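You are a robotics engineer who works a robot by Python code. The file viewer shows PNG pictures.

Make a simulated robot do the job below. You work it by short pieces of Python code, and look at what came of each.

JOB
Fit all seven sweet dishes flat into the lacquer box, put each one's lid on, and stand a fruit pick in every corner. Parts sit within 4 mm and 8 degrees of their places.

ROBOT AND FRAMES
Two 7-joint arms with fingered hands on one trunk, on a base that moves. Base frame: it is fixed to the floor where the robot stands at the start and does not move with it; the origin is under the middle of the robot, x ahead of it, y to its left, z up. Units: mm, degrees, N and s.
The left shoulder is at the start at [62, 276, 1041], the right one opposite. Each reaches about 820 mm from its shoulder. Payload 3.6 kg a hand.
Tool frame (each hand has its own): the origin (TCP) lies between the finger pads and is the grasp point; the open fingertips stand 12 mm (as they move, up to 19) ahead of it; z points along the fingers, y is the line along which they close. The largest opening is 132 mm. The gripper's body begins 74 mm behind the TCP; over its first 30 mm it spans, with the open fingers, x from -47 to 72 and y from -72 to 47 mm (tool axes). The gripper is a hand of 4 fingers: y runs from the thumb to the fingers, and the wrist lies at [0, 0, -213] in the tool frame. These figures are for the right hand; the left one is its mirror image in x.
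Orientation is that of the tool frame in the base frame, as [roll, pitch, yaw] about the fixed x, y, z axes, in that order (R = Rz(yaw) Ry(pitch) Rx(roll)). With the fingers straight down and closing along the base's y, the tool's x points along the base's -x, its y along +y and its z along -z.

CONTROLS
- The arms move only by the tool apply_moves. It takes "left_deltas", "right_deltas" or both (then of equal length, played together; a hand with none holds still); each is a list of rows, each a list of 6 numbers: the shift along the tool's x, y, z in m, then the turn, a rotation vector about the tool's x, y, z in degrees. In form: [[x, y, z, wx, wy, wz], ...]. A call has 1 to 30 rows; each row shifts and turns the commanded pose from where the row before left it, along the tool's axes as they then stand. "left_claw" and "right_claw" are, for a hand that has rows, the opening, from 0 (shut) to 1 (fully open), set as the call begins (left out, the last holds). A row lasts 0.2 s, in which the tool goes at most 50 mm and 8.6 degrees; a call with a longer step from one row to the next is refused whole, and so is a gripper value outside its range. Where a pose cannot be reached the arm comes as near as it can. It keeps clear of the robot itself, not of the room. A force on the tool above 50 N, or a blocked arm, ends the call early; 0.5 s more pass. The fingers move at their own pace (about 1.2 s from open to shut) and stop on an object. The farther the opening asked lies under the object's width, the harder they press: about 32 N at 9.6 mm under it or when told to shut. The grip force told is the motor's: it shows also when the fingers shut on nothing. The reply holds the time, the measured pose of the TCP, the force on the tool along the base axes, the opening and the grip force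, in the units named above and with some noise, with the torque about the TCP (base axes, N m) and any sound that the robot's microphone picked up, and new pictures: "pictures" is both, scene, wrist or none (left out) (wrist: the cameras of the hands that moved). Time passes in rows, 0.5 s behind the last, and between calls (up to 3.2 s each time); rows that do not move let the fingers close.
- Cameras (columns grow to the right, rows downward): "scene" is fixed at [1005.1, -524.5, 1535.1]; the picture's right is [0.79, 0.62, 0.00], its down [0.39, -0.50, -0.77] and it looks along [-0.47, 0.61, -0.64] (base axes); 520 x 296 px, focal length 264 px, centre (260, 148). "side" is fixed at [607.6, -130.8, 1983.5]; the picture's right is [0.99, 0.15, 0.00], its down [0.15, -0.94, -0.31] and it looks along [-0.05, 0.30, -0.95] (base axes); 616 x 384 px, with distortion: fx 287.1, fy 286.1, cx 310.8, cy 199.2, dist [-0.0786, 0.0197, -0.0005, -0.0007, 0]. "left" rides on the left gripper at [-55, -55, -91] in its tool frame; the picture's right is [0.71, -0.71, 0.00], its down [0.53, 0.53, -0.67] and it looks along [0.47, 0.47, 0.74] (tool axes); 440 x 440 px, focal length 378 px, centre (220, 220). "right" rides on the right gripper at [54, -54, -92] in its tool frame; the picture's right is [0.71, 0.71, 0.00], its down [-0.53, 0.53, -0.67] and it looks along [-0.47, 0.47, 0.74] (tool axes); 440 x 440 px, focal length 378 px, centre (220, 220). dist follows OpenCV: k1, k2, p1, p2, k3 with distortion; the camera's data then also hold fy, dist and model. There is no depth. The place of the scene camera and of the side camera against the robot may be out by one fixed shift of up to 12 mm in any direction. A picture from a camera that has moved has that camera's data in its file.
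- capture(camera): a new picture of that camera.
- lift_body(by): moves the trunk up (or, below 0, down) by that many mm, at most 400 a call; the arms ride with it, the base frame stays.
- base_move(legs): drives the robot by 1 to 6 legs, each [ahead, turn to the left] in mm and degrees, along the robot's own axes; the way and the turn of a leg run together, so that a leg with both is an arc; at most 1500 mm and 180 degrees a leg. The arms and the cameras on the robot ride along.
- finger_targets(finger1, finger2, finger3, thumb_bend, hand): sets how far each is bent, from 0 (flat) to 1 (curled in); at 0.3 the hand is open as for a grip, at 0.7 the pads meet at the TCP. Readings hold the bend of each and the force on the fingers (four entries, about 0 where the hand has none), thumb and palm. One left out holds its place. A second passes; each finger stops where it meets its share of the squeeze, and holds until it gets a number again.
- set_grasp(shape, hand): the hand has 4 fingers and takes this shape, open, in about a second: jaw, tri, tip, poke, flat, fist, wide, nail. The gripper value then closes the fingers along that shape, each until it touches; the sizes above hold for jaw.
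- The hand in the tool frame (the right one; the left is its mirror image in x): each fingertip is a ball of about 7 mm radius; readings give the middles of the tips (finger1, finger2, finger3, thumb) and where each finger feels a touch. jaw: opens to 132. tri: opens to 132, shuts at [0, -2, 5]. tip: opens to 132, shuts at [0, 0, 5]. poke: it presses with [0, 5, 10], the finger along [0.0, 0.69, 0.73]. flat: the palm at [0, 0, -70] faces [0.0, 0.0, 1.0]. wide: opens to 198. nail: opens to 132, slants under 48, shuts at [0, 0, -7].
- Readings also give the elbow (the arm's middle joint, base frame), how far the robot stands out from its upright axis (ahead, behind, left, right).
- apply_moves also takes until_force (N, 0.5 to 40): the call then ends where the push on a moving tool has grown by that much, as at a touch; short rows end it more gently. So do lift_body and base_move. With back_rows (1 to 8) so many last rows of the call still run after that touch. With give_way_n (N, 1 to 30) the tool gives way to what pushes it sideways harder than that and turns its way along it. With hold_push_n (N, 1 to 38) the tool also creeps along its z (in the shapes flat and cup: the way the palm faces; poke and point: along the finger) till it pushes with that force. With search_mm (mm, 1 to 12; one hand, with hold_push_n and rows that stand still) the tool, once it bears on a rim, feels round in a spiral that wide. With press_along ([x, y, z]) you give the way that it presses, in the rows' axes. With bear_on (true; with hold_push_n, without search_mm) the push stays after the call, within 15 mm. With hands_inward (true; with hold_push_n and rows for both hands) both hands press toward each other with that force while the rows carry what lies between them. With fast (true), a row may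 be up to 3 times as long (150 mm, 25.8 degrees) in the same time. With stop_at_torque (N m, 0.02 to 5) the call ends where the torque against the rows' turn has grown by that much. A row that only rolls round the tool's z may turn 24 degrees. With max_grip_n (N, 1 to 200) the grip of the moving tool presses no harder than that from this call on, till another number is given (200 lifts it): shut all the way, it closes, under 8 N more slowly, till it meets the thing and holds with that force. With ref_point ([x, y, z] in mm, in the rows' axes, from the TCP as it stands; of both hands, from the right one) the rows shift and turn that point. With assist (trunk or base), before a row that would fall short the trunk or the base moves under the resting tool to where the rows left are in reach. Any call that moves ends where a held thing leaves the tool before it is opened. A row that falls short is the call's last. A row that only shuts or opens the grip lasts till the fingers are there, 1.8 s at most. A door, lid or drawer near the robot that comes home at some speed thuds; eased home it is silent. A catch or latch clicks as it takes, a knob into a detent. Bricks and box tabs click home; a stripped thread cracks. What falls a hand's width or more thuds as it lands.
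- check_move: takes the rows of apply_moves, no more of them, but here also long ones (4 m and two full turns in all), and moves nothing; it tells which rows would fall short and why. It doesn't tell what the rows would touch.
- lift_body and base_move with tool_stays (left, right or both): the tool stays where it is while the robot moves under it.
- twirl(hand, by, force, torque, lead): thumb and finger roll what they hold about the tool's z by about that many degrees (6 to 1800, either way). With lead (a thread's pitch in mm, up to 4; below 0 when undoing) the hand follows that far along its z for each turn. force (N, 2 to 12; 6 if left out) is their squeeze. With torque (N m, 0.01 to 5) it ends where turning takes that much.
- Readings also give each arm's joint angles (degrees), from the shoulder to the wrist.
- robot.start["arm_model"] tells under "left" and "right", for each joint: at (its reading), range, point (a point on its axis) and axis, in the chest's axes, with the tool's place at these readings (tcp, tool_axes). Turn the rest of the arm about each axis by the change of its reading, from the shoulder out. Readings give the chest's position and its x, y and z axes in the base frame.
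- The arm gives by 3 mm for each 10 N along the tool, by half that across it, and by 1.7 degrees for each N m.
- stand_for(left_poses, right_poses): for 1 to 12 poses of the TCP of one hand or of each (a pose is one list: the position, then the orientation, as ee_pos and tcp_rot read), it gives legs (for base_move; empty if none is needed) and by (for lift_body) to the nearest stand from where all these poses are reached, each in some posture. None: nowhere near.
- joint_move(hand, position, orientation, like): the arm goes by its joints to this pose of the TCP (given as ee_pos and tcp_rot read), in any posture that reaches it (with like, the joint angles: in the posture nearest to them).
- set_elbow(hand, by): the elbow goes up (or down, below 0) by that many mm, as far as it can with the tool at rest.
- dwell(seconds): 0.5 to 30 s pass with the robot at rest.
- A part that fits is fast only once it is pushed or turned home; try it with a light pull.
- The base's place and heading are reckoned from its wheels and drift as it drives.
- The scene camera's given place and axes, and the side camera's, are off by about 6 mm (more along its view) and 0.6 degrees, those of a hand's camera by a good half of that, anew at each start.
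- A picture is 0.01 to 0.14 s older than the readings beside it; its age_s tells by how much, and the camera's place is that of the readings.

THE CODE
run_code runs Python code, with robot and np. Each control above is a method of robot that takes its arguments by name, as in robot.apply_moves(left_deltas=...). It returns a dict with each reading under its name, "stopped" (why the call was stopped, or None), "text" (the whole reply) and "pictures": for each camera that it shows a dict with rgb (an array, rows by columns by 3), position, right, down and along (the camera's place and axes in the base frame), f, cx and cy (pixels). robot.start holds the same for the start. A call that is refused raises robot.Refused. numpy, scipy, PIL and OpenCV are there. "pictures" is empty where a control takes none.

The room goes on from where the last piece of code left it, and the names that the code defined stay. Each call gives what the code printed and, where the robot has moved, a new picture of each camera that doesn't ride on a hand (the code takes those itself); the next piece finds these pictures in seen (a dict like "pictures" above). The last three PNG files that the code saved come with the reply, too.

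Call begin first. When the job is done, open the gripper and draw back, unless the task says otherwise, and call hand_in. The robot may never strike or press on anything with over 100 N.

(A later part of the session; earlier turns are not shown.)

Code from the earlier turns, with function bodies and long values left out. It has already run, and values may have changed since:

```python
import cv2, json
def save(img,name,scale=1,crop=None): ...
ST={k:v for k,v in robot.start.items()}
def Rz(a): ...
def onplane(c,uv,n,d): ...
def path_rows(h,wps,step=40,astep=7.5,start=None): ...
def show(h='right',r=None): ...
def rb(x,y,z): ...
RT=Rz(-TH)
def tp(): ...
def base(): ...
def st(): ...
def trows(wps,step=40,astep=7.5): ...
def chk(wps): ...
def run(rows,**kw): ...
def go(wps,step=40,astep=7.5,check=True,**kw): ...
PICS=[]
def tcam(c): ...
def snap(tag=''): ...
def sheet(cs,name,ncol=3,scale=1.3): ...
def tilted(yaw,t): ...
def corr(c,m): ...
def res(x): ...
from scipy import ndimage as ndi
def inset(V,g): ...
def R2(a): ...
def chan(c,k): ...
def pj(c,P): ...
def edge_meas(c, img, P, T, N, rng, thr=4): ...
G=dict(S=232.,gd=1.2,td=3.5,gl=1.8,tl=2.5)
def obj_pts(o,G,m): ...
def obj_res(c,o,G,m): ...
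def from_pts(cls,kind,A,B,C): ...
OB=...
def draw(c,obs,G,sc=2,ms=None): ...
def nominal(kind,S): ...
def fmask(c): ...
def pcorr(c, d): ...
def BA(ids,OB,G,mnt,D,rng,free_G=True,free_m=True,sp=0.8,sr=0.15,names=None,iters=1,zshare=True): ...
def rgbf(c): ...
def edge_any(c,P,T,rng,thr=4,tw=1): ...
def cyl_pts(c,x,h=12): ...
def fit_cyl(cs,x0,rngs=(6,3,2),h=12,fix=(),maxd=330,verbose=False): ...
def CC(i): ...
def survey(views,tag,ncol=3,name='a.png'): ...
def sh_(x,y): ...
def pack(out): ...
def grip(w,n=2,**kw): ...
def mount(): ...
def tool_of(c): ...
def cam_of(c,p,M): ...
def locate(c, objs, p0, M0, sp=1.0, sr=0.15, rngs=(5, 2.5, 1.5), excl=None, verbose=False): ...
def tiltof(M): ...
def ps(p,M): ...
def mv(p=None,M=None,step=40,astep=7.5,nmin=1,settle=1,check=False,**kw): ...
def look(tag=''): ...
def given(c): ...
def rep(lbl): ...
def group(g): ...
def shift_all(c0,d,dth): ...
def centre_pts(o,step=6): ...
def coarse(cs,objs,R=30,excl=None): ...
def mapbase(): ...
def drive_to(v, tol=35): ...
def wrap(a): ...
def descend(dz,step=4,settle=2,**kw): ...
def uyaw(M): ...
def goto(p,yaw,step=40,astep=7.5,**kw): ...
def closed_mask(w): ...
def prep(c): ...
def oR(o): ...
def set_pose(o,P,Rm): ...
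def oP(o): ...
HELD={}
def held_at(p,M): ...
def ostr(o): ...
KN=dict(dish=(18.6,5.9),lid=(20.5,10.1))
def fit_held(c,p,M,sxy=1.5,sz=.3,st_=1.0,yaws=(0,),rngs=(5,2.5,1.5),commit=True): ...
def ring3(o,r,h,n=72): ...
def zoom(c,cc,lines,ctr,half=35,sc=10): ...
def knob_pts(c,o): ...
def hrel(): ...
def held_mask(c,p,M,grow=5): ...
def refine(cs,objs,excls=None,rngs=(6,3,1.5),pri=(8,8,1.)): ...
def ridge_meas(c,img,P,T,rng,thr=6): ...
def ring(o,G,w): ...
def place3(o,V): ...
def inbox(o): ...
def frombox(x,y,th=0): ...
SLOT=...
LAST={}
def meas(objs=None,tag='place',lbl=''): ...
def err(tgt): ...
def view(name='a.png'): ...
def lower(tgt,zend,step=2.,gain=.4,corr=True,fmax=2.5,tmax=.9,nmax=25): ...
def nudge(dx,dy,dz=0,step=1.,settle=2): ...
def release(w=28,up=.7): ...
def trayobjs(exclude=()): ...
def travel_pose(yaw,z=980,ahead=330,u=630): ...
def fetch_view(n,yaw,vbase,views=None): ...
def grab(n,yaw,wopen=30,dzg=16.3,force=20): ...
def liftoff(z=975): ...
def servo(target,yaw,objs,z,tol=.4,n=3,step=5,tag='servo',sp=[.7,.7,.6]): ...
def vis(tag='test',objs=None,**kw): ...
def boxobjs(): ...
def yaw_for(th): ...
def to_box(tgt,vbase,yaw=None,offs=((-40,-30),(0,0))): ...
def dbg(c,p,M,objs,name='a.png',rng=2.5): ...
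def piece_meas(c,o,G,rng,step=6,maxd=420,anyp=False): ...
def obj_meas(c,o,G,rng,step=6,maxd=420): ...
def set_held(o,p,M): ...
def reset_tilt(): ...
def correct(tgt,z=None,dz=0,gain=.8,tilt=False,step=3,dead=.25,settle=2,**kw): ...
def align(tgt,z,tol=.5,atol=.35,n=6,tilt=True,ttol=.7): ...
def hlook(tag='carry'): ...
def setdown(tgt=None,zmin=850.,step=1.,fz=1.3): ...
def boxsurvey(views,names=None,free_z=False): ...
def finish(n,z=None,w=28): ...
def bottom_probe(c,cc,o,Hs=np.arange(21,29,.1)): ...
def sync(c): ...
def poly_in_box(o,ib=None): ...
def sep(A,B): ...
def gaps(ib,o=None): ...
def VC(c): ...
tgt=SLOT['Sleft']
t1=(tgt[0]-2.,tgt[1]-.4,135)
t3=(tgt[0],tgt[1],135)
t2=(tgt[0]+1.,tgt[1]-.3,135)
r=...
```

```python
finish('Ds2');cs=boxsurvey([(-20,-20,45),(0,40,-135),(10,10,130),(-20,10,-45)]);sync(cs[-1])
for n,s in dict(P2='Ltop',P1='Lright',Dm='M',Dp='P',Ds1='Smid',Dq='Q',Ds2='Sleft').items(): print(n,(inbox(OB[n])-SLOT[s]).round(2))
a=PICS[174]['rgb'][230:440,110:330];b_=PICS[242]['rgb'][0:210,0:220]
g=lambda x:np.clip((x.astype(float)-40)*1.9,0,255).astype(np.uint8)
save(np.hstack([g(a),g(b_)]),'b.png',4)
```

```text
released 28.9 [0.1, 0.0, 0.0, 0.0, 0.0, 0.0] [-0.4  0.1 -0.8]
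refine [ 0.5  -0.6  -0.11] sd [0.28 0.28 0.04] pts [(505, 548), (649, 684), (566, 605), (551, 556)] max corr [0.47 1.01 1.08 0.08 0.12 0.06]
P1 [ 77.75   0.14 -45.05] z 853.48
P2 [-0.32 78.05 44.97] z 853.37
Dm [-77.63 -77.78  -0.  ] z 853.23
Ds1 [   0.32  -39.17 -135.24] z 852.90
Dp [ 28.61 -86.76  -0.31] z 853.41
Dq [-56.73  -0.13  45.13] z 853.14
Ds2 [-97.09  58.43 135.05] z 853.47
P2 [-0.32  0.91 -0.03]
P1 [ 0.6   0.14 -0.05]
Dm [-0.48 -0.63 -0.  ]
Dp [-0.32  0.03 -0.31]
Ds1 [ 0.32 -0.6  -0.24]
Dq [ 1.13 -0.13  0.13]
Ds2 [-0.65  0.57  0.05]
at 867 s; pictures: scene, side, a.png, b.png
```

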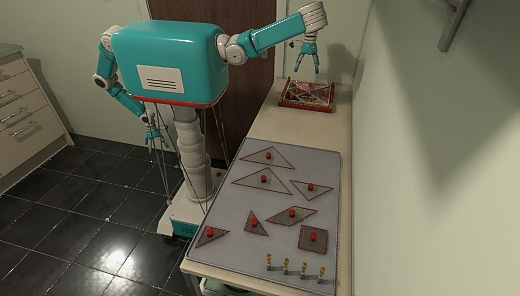

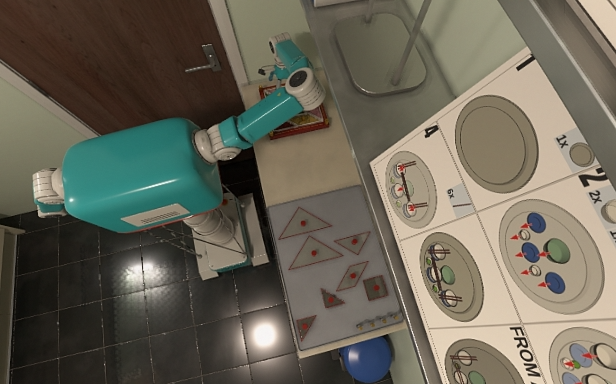

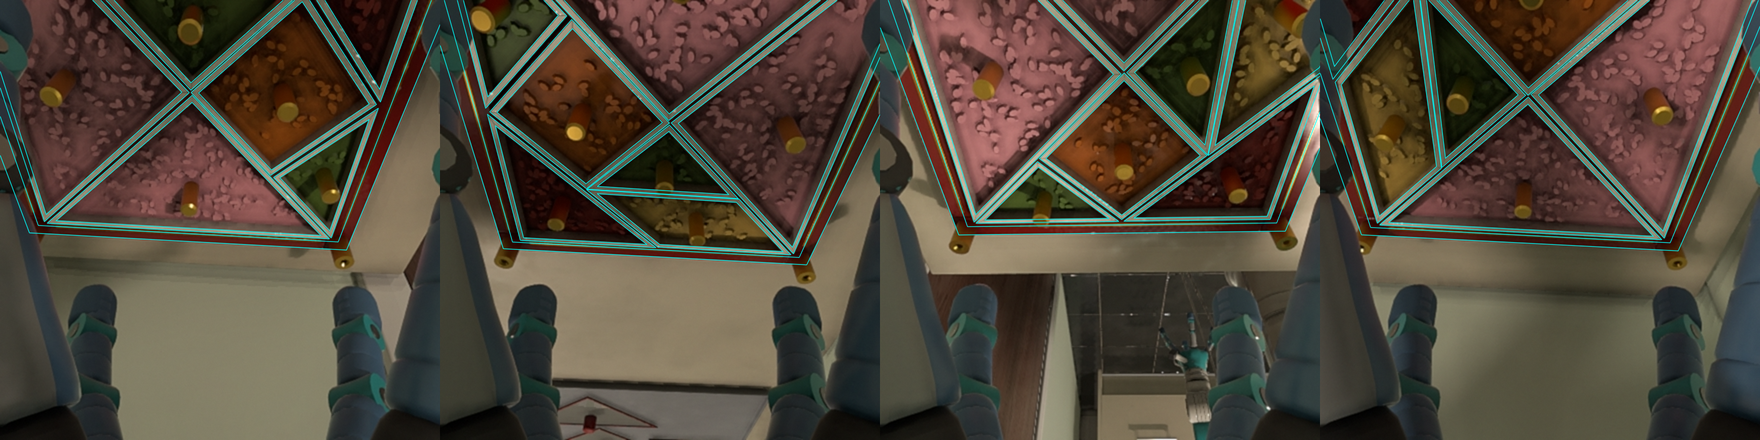

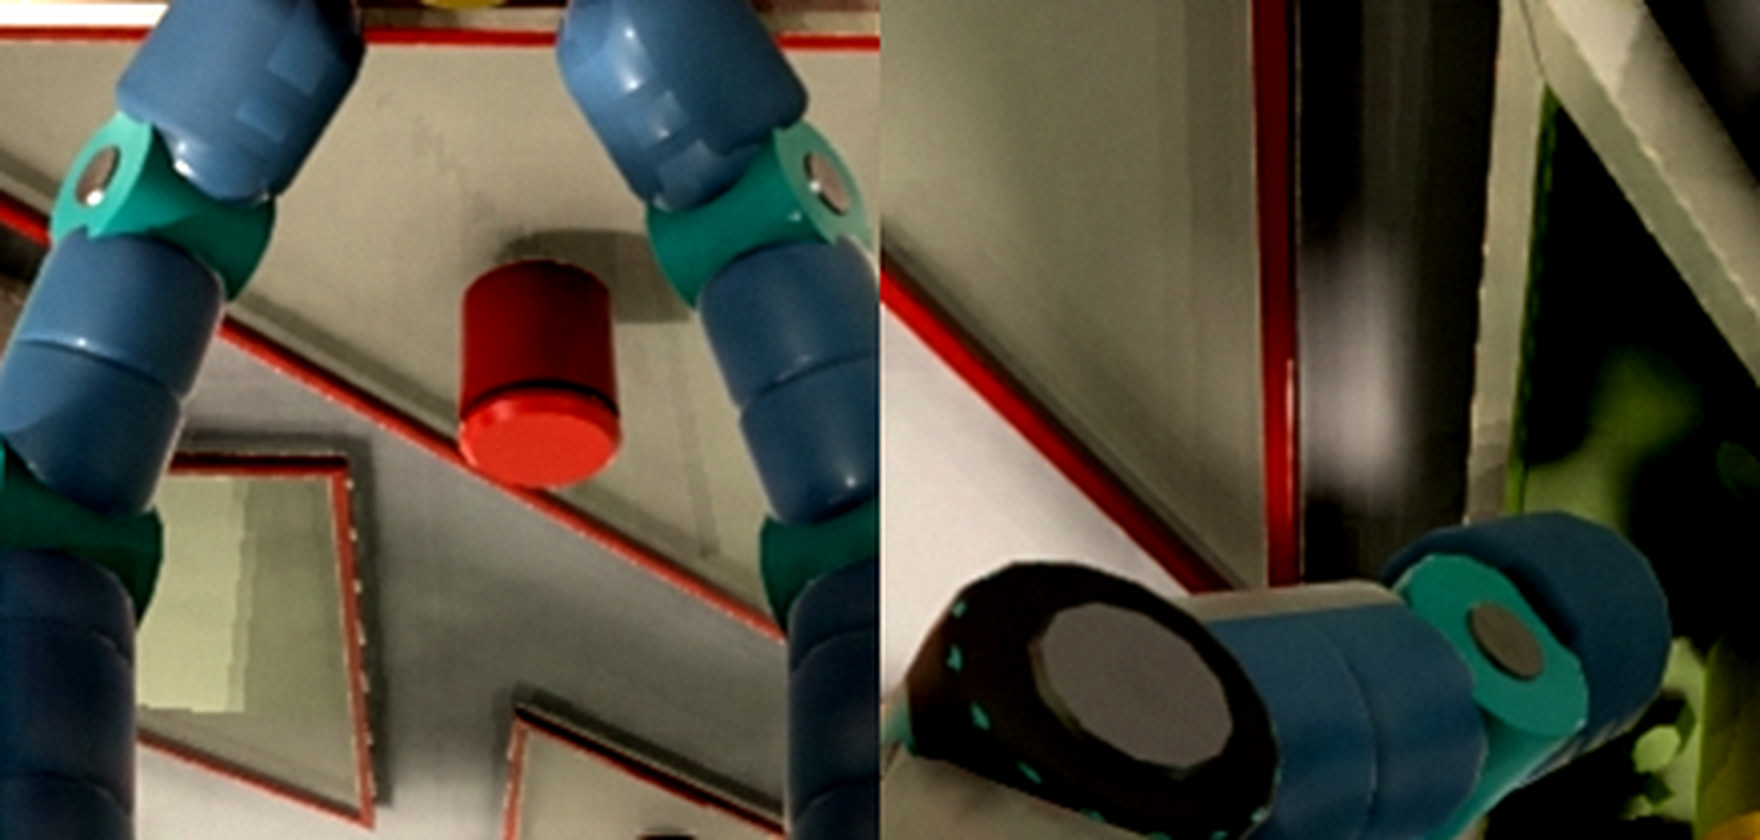

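```python
_held_mask_dish=held_mask
def held_mask(c,p,M,grow=5):
    if HELD['o']['cls']=='dish': return _held_mask_dish(c,p,M,grow)
    o=held_at(p,M);cc=cam_of(c,p,M);m=np.zeros((440,440),np.uint8);Vo=place3(o,ring(o,G,0));Vi=place3(o,ring(o,G,1));n=len(Vo);up=oR(o)[:,2]
    for k in range(n):
        P=np.array([Vo[k],Vo[(k+1)%n],Vi[k],Vi[(k+1)%n]]);P=np.vstack([P,P-up*3])
        pts=np.array([a+(b-a)*t for i,a in enumerate(P) for b in P[i+1:] for t in np.linspace(0,1,12)]);pts=pts[(pts-cc['position'])@cc['along']>15]
        if len(pts)>2: cv2.fillConvexPoly(m,cv2.convexHull(np.clip(pj(cc,pts),-5000,5000).astype(np.int32)),1)
    cv2.fillConvexPoly(m,cv2.convexHull(pj(cc,np.vstack([ring3(o,10.5,0),ring3(o,10.5,21)])).astype(np.int32)),1)
    return ndi.binary_dilation(m>0,iterations=4)
cs=fetch_view('La',-116,-450,views=(60,0));sync(cs[-1])
c1,p,M=grab('La',-116,wopen=38,dzg=16.3,force=16);c=liftoff();sync(c)
save(np.hstack([draw(cam_of(c1,p,M),[held_at(p,M)],G),cv2.resize(c['rgb'],None,fx=2,fy=2,interpolation=cv2.INTER_CUBIC)]),'b.png')
```

```text
base [  68.6 -450.2   88.5] map [  76.7 -458.3   91.1]
coarse [ 2.5 -6.5] 0 score 6489 next 2427
refine [ 0.44  0.71 -0.29] sd [0.41 0.4  0.06] pts [(212, 218), (298, 303)] max corr [0.15 0.48 0.77 0.08 0.06 0.02]
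  servo 360 [ 546.54 -126.02  874.68] yaw -116.15 tilt [-0.  -0.2] err [ 1.81 -0.31 -0.23] n 123 [0.09 0.06 0.18]
  servo 361 [ 548.8  -126.02  874.07] yaw -116.16 tilt [-0.05 -0.2 ] err [-0.44 -0.31  0.39] n 113 [0.09 0.06 0.16]
  servo 362 [ 548.98 -125.99  847.15] yaw -116.16 tilt [ 0.07 -0.28] err [ 0.36 -0.6  -0.7 ] n 87 [0.06 0.05 0.15]
t 884.7 p [ 548.5 -123.7  847.4] yaw -116.2 tilt [ 0.  -0.1] F [-1.5  0.4  0.5] w 38.2 g 0.1 q [ 14  87 -28 115  81 -76 146] elb [ 661. -382. 1135.] stop None
grip 15.9 [14.0, 14.6, 13.7, 0.1, 15.6, 0.1] [[14.6, 0.2, 4.7], [0.4, 13.7, 4.7], [-14.0, 0.5, 6.3], [-0.8, -12.9, 5.4]]
(548.84 -126.41 830.91) th -136.09 tilt(1.09 1.32) (np.int64(76), 80, np.float64(0.11)) (0.50 -0.01 -16.24) th -19.93 tilt(-1.89 0.20)
lifted (0.50 -0.05 -16.14) th -19.91 tilt(-1.95 0.31) (np.int64(78), 81, np.float64(0.09)) [ 0.5  0.7 -0.1]
up (0.57 0.15 -16.09) th -19.77 tilt(-0.67 0.40) (np.int64(75), 80, np.float64(0.08)) [ 0.  -0.2 -0.9]
at 892 s; pictures: scene, side, b.png
```

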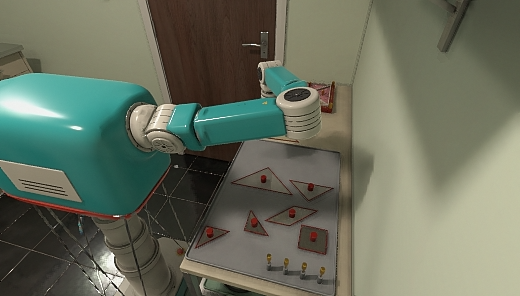

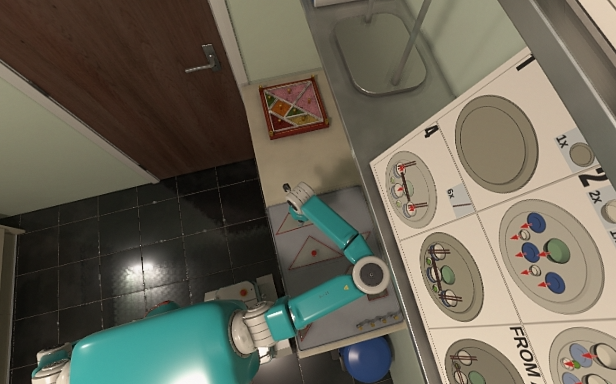

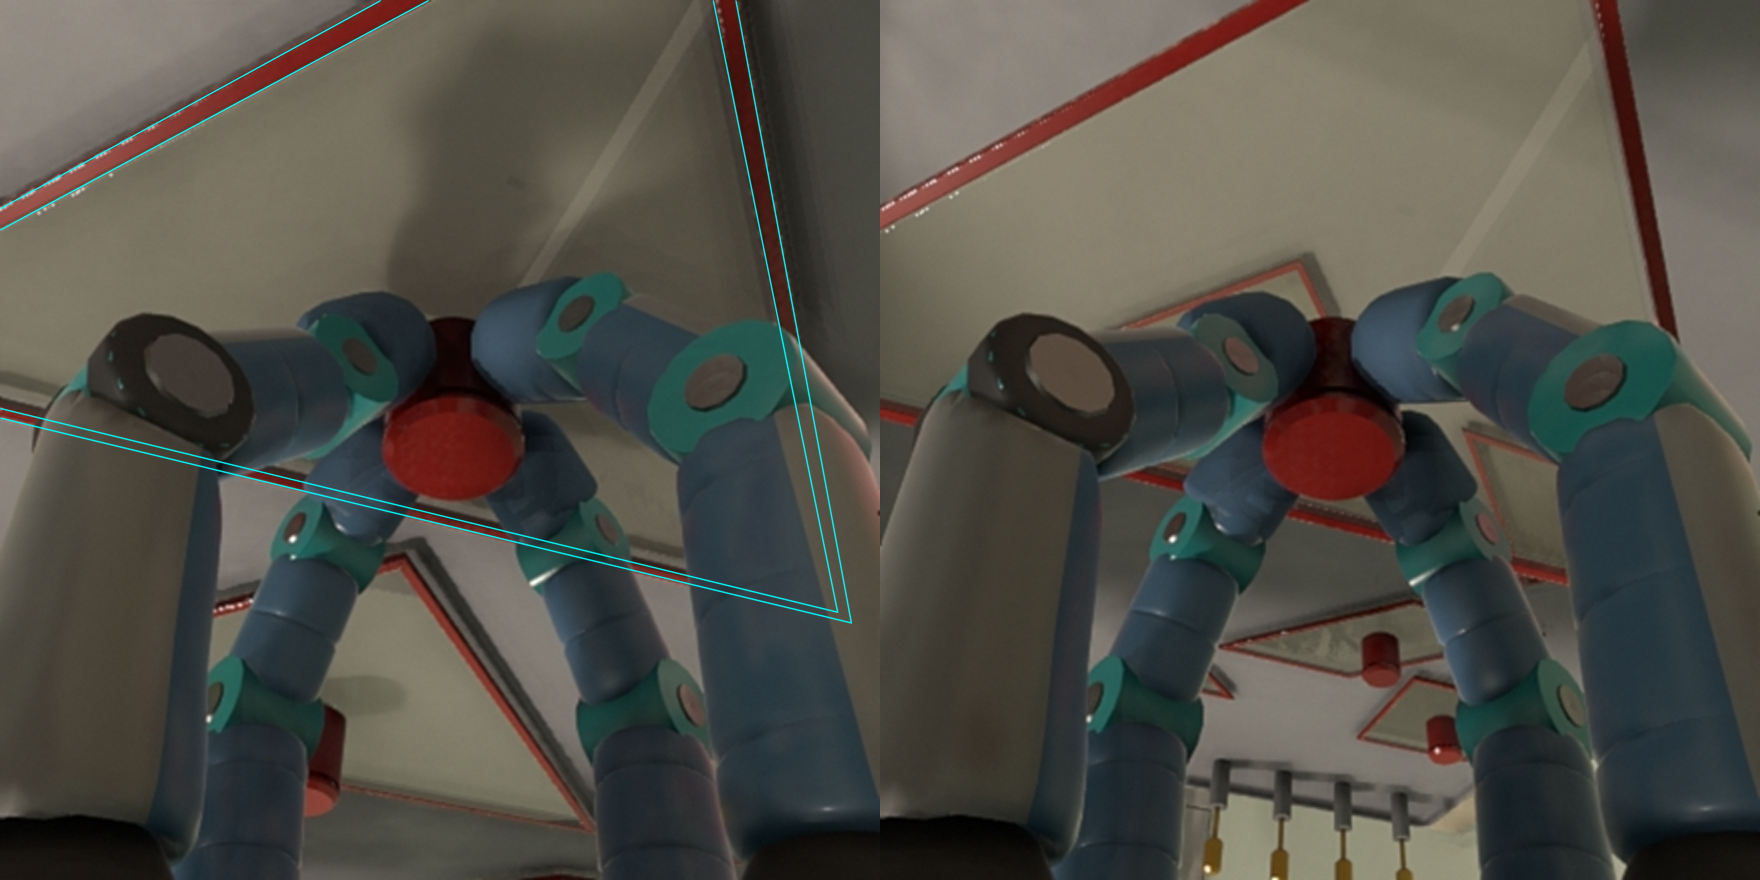

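```python
oflat=dict(OB['La'],grp='tray');c2=PICS[362];pp,MM=c2['vis'];cc=cam_of(c2,pp,MM);nm={k:v for k,v in cc.items() if k!='mask'}
x,e,k=fit_cyl([nm],[oflat['x'],oflat['y'],850.6,10],h=14,fix=(0,1));print(x-[oflat['x'],oflat['y'],oflat['z'],0],e)
sav=dict(HELD);set_held(oflat,pp,MM);oh,q,sd=fit_held(c2,pp,MM,sz=1,st_=2);print('flat test',ostr(oh),q,sd.round(2));HELD.update(sav)
im=zoom(c2,cc,[ring3(oflat,10.1,20.5),ring3(oflat,10,0)],pj(cc,ring3(oflat,0,10))[0],60,7);save(im,'b.png')
p,M=given(c);dbg(c,p,M,[dict(held_at(p,M),grp='hand')])
```

```text
[6.08249778e-04 2.09943896e-04 2.03054841e+01 1.02156307e+01] 0.46586013698160783
flat test (548.40 -126.31 830.00) th -138.40 tilt(0.32 -0.31) (np.int64(76), 81, np.float64(0.09)) [0.11 0.07 0.16 0.27 0.14 0.1 ]
La side 1 ring 0 n 10 res mean -0.13 sd 0.34
La side 2 ring 0 n 23 res mean 0.00 sd 0.08
La side 0 ring 1 n 32 res mean -0.02 sd 0.13
at 892 s; pictures: b.png, a.png
```

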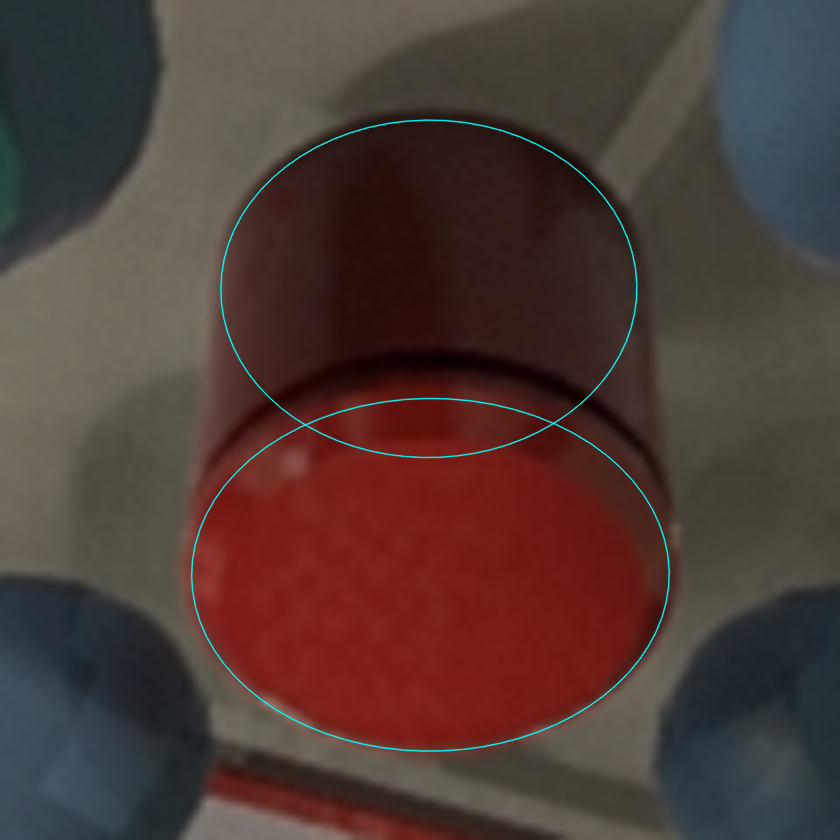

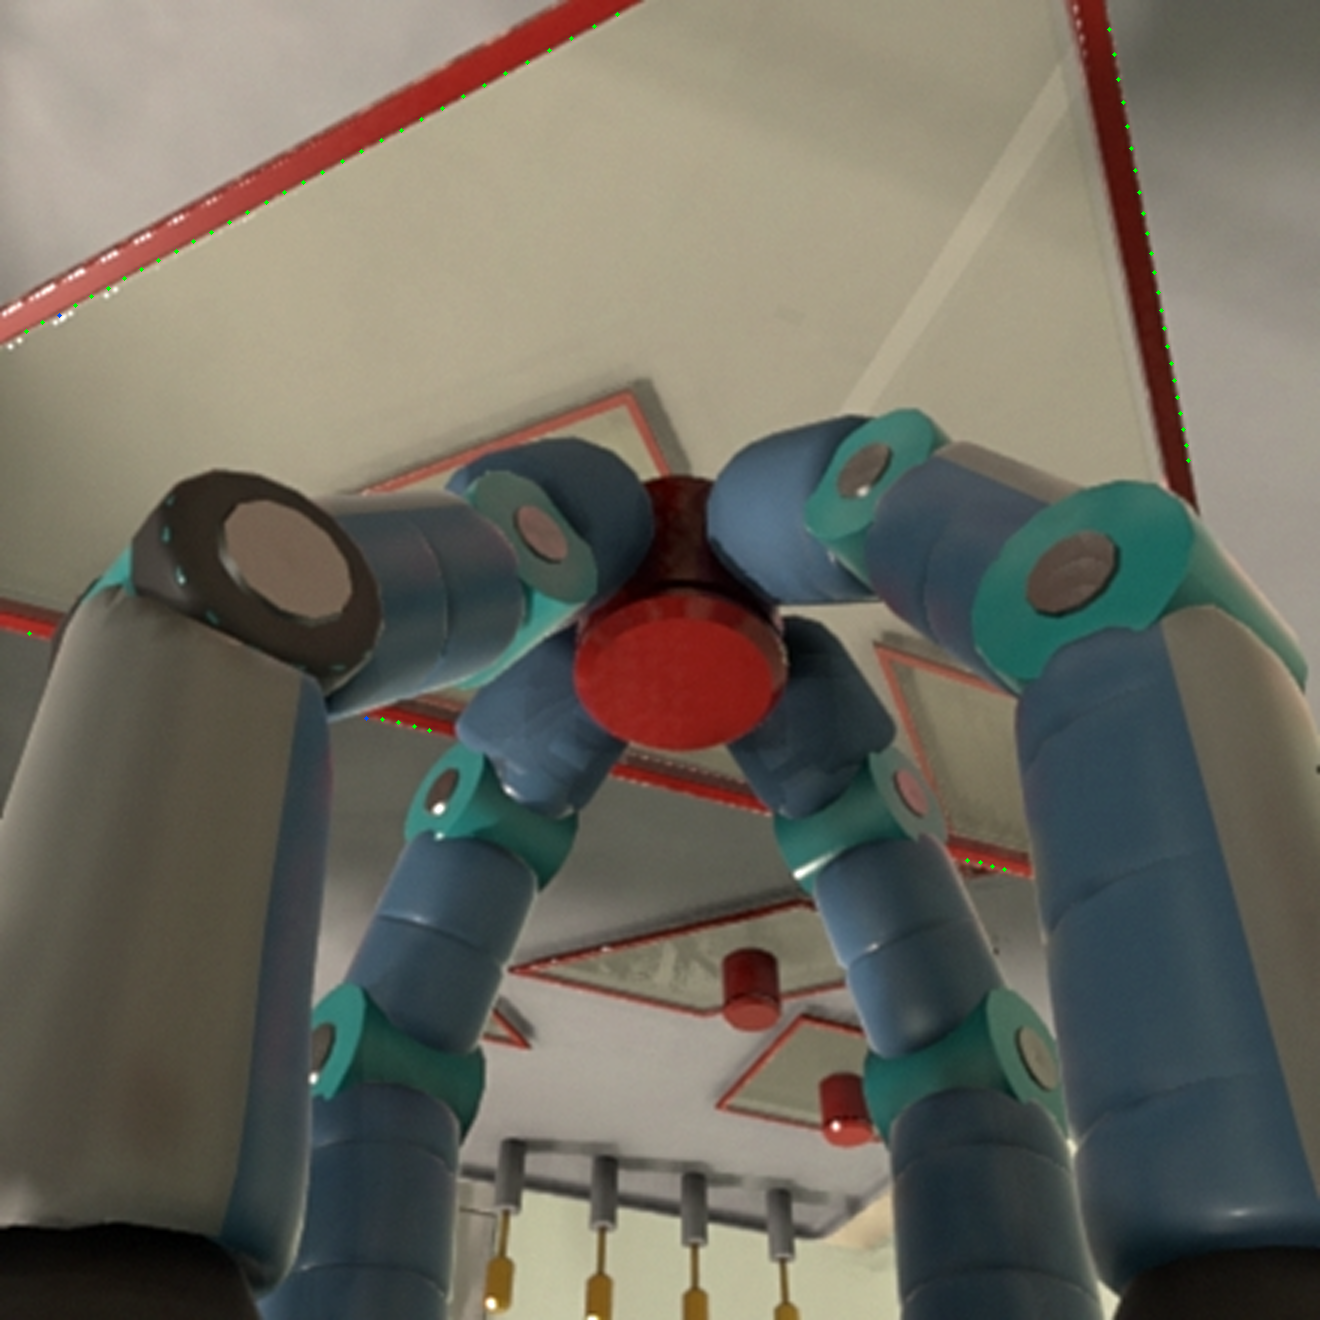

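```python
KN['lid']=(20.25,10.28)
tgt=tuple(inbox(OB['P1']));cs=to_box(tgt,110,offs=((-40,0),(0,0)))
meas();print(align(tgt,895,tol=1.2,atol=.6,ttol=.7));print(align(tgt,883,tol=.5,atol=.35,ttol=.6));view()
```

```text
turned (0.55 0.15 -16.14) th -19.75 tilt(-0.58 0.30) (np.int64(76), 79, np.float64(0.04))
t 897.8 p [ 629.5 -129.1  973. ] yaw -28.9 tilt [-0.1  0. ] F [ 0.4  0.6 -1. ] w 15.9 g 16.4 q [  9 111 -21 105 108 -73  38] elb [ 644. -407. 1260.] stop None
base [ 85.5 101.5  86.7] map [64.4 96.8 89.6]
(0.55 0.11 -16.07) th -19.69 tilt(-0.57 0.11) (np.int64(74), 80, np.float64(0.05))
coarse [ 0. -3.] 0 score 2217 next 1209
refine [-0.23  0.77 -0.29] sd [0.4  0.4  0.06] pts [(132, 149), (125, 125)] max corr [1.07 0.02 0.46 0.04 0.04 0.02]
t 904.0 p [751.5 405.8 944.2] yaw -29.3 tilt [-0.1 -0. ] F [-0.1  0.6 -0.5] w 15.9 g 16.3 q [ 10 103 -23  87 104 -77  20] elb [ 680.  132. 1219.] stop None
#369 box(79.89 0.46) th -44.92 z 928.15 tilt(-0.64 0.33) | n 125 sd [0.12 0.12 0.1  0.05] hq (74, 79)| hz 16.07 F [-0.1  0.6 -0.5]
#370 box(77.15 0.73) th -44.80 z 896.37 tilt(0.02 0.52) | n 70 sd [0.09 0.09 0.12 0.05] hq (76, 80)| hz 16.11 F [-0.5  0.6  0.2]
#371 box(76.96 0.03) th -44.79 z 894.26 tilt(0.09 0.06) | n 69 sd [0.08 0.09 0.12 0.05] hq (73, 79)| hz 16.10 F [ 0.1 -1.1 -0.6]
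True
#372 box(76.08 -0.45) th -44.87 z 883.68 tilt(0.33 -0.11) | n 44 sd [0.08 0.08 0.11 0.05] hq (74, 79)| hz 16.06 F [-0.2 -0.  -1.6]
#373 box(77.13 0.26) th -44.89 z 883.76 tilt(0.28 -0.16) | n 45 sd [0.08 0.08 0.12 0.05] hq (74, 79)| hz 16.09 F [ 0.4 -0.3 -0.7]
#374 box(79.16 -0.74) th -44.88 z 882.96 tilt(0.30 -0.14) | n 45 sd [0.32 0.3  0.4  0.06] hq (73, 77)| hz 16.08 F [-0.8  0.6 -0.8]
#375 box(77.56 0.51) th -44.86 z 884.04 tilt(0.37 -0.16) | n 60 sd [0.07 0.08 0.12 0.05] hq (75, 79)| hz 16.09 F [-0.5  1.2 -0.4]
True
at 912 s; pictures: scene, side, b.png, a.png
```

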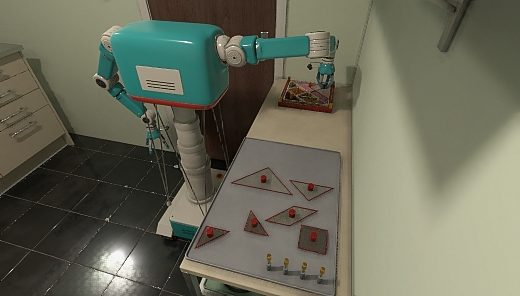

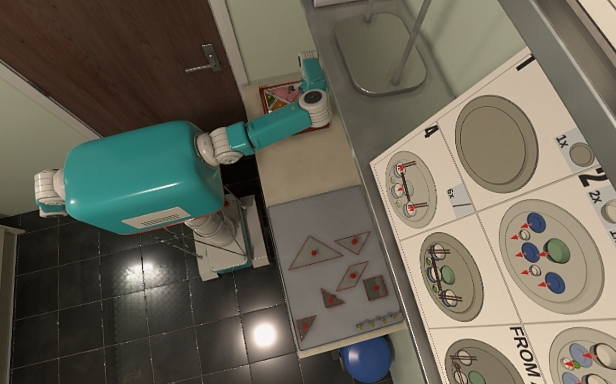

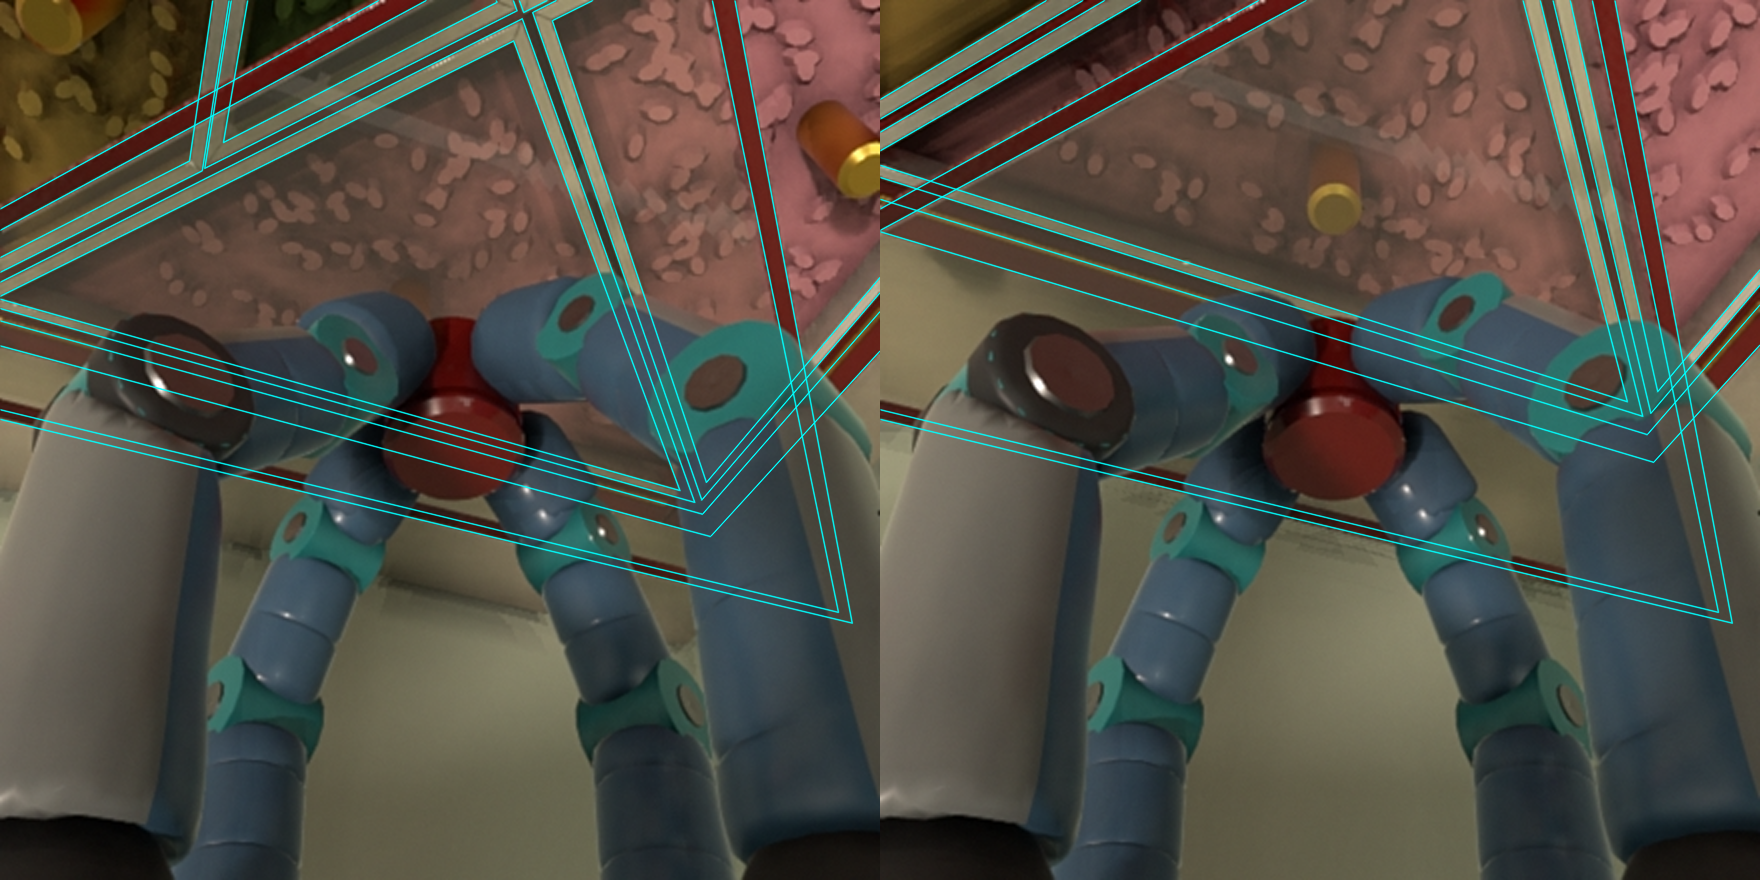

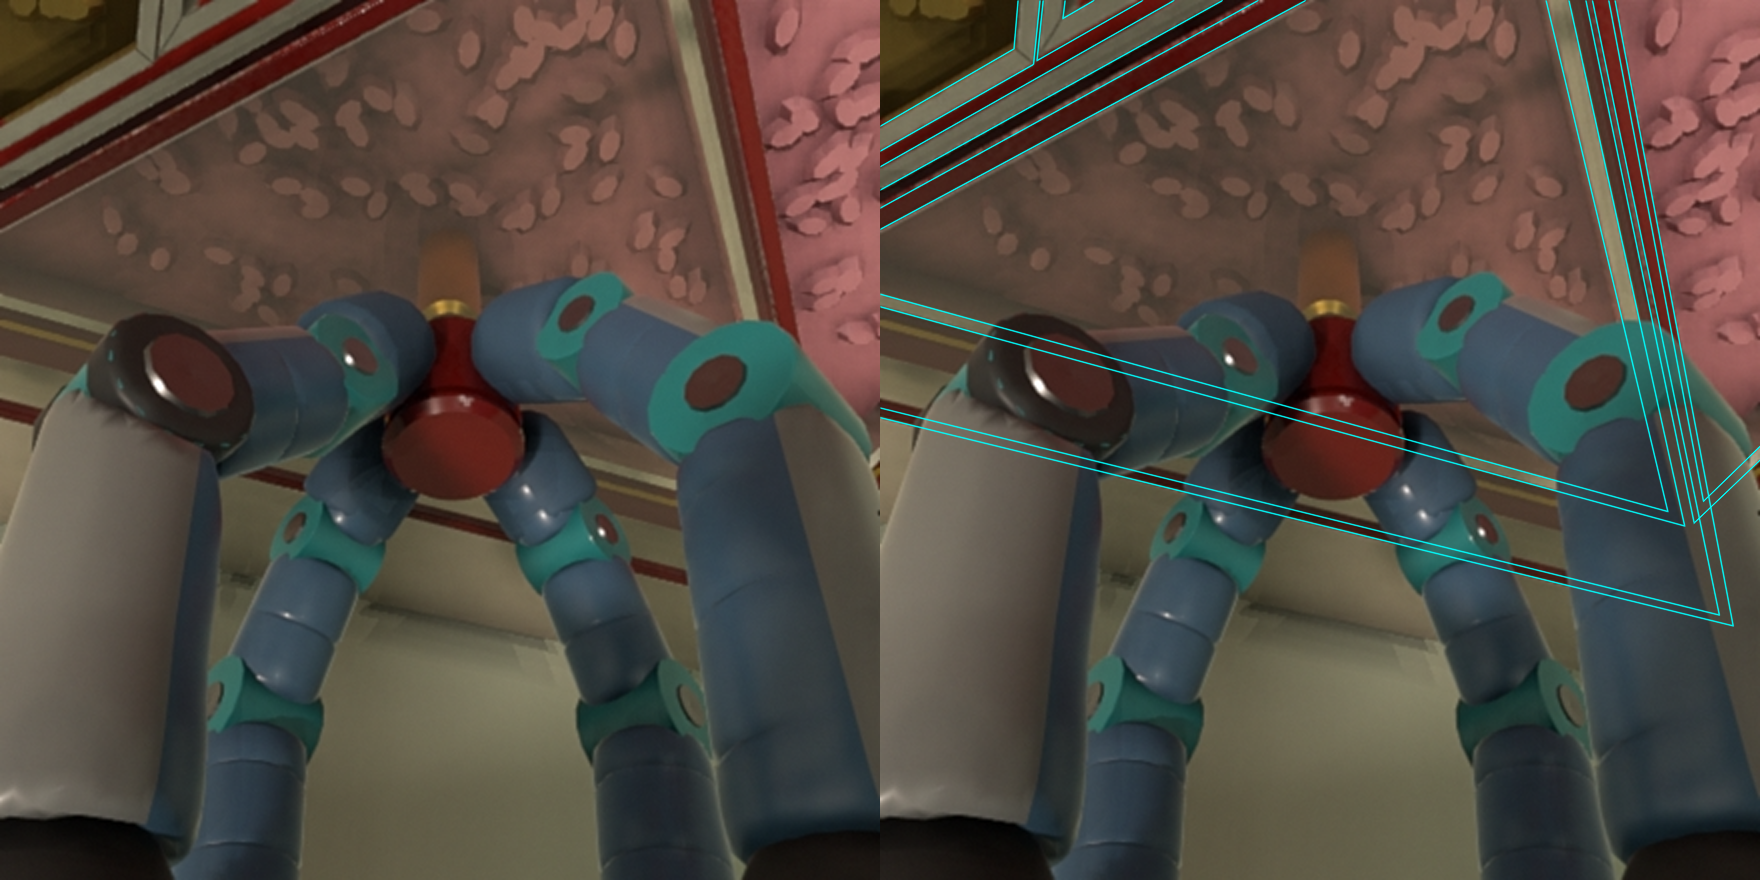

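```python
r=lower(tgt,870,step=2.5,tmax=1.3);print(r)
if r=='depth': r=lower(tgt,861.5,step=3,tmax=1.3);print(r)
view()
```

```text
#376 box(78.71 0.46) th -44.90 z 880.75 tilt(0.25 -0.20) | n 44 sd [0.33 0.3  0.4  0.06] hq (74, 78)| hz 16.08 F [-0.6 -0.1 -0.5]
#377 box(77.36 0.08) th -44.96 z 878.08 tilt(0.31 -0.10) | n 26 sd [0.23 0.17 0.31 0.06] hq (73, 78)| hz 16.07 F [-0.4 -0.1  0.3]
#378 box(78.27 0.53) th -44.87 z 877.06 tilt(0.32 -0.15) | n 31 sd [0.22 0.18 0.31 0.06] hq (74, 79)| hz 16.07 F [0.5 0.7 0.1]
#379 box(78.57 1.01) th -44.92 z 874.59 tilt(0.07 0.04) | n 34 sd [0.21 0.17 0.3  0.06] hq (73, 79)| hz 16.03 F [-0.2  0.7 -1.5]
#380 box(77.39 -0.13) th -44.78 z 873.54 tilt(0.38 0.32) | n 30 sd [0.08 0.07 0.12 0.06] hq (72, 79)| hz 16.04 F [-1.1  0.5 -0.4]
#381 box(77.15 -0.04) th -44.79 z 869.76 tilt(0.27 0.29) | n 30 sd [0.08 0.07 0.13 0.06] hq (73, 79)| hz 16.04 F [ 0.6  0.2 -0.5]
depth
#382 box(76.36 -0.11) th -44.82 z 866.91 tilt(0.25 0.06) | n 27 sd [0.07 0.07 0.19 0.07] hq (72, 81)| hz 16.03 F [ 1.   0.2 -1.1]
#383 box(77.39 0.93) th -45.09 z 864.79 tilt(-0.22 -1.34) | n 28 sd [0.06 0.06 0.14 0.06] hq (72, 78)| hz 15.26 F [-0.8  0.  -0.5]
tilt
at 924 s; pictures: scene, side, a.png
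```

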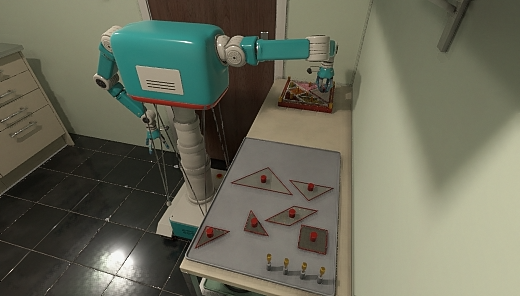

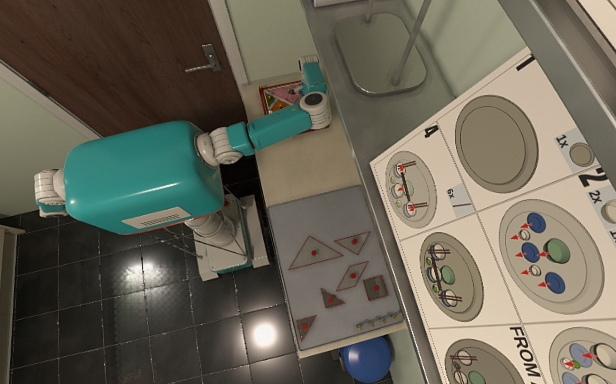

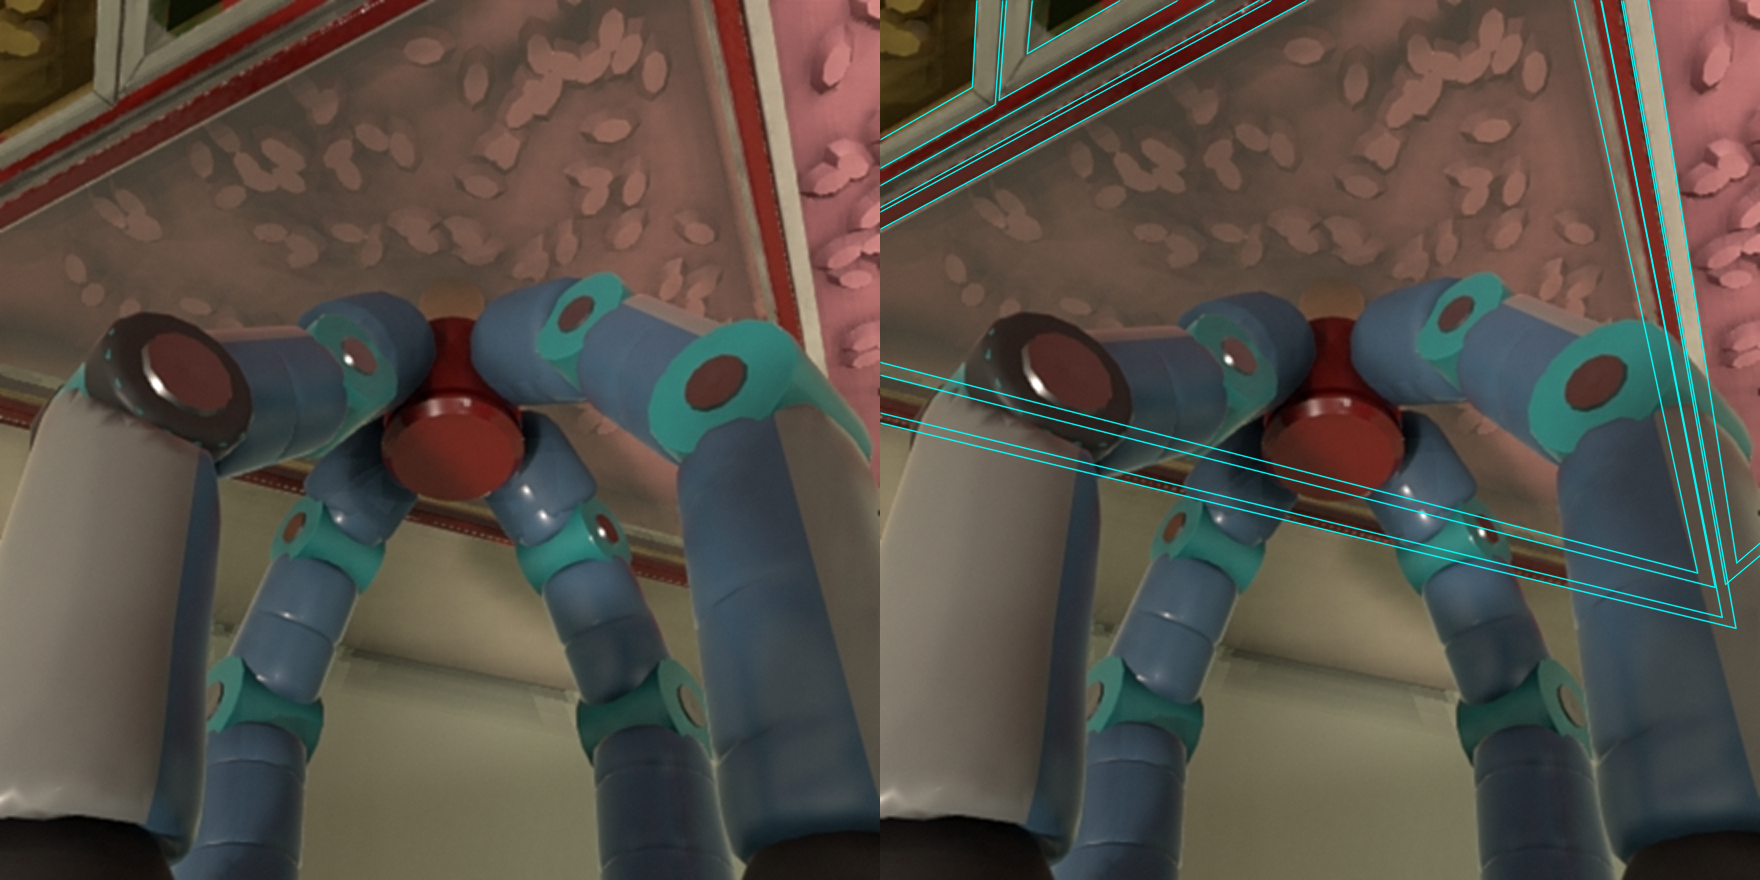

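```python
_hlook_free=hlook
def hlook(tag='carry'):
    if not HELD.get('ref'): return _hlook_free(tag)
    c=look(tag);p,M=given(c);HELD['t'],HELD['R']=HELD['ref'][0].copy(),HELD['ref'][1].copy()
    c2=dict(c);c2['mask']=c['mask'].copy();c2['mask'][175:]=True
    oh,q,sd=max([fit_held(c2,p,M,sxy=.4,sz=.15,st_=.25,rngs=r,commit=False) for r in((2,1.5),(5,2,1.5))],key=lambda a:a[1][0] if a[1] else 0)
    set_held(oh,p,M);c['hq']=q;c['excl']=held_mask(c,p,M);return c
def freeze(): HELD['ref']=(HELD['t'].copy(),HELD['R'].copy())
c=PICS[378];reset_tilt();HELD['t'][2]=16.07
for k in range(2): oh,q,sd=fit_held(c,*given(c),sz=.5,st_=1.2,rngs=(5,2,1.5))
print(hrel(),q);freeze();meas();print(hrel())
print(lower(tgt,861.5,step=3,tmax=1.3));print(align(tgt,861.5,tol=.45,atol=.25,tilt=False,n=5))
def seat(tgt,zmin=853.5,fz=3.):
    for k in range(12):
        descend(1.,step=1.,settle=3);oh=meas();F=RT@ST['right_contact_force']
        if F[2]>fz or oh['z']<zmin: break
seat(tgt);print(hrel(),ST['right_ft_torque']);view()
```

```text
(0.53 0.12 -16.07) th -19.73 tilt(-0.22 0.17) (np.int64(74), 79, np.float64(0.03))
#384 box(77.48 0.93) th -44.91 z 864.00 tilt(0.30 -0.17) | n 27 sd [0.06 0.06 0.14 0.07] hq (59, 68)| hz 16.04 F [-0.8  0.  -0.5]
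(-0.18 0.39 -16.04) th -19.80 tilt(-0.30 0.25)
#385 box(77.88 -0.16) th -44.85 z 861.55 tilt(0.22 -0.11) | n 27 sd [0.07 0.06 0.12 0.07] hq (57, 68)| hz 16.03 F [-1.3  0.2 -0.5]
depth
True
#386 box(77.95 0.25) th -44.89 z 860.79 tilt(0.26 -0.18) | n 29 sd [0.07 0.07 0.11 0.06] hq (61, 67)| hz 16.06 F [-0.7 -0.  -0.4]
#387 box(78.07 0.32) th -44.80 z 859.65 tilt(0.25 -0.06) | n 28 sd [0.08 0.06 0.1  0.06] hq (65, 69)| hz 16.05 F [-0.8  0.  -0.7]
#388 box(78.09 0.32) th -44.80 z 859.65 tilt(0.25 -0.07) | n 29 sd [0.07 0.06 0.1  0.06] hq (64, 70)| hz 16.05 F [0.1 0.1 0.6]
#389 box(78.11 -0.03) th -44.50 z 858.30 tilt(0.23 -0.26) | n 28 sd [0.07 0.07 0.13 0.06] hq (57, 70)| hz 16.07 F [-1.5  1.2  0.5]
#390 box(78.17 0.10) th -44.54 z 858.11 tilt(0.15 -0.33) | n 29 sd [0.07 0.06 0.1  0.06] hq (57, 70)| hz 16.09 F [-0.2 -0.1  3. ]
#391 box(78.27 0.09) th -44.56 z 857.90 tilt(0.23 -0.33) | n 28 sd [0.07 0.08 0.13 0.07] hq (58, 69)| hz 16.06 F [-0.6  0.8  4.1]
(0.82 0.11 -16.06) th -19.44 tilt(-0.34 0.09) [0.03, -0.02, 0.05]
at 933 s; pictures: scene, side, a.png
```

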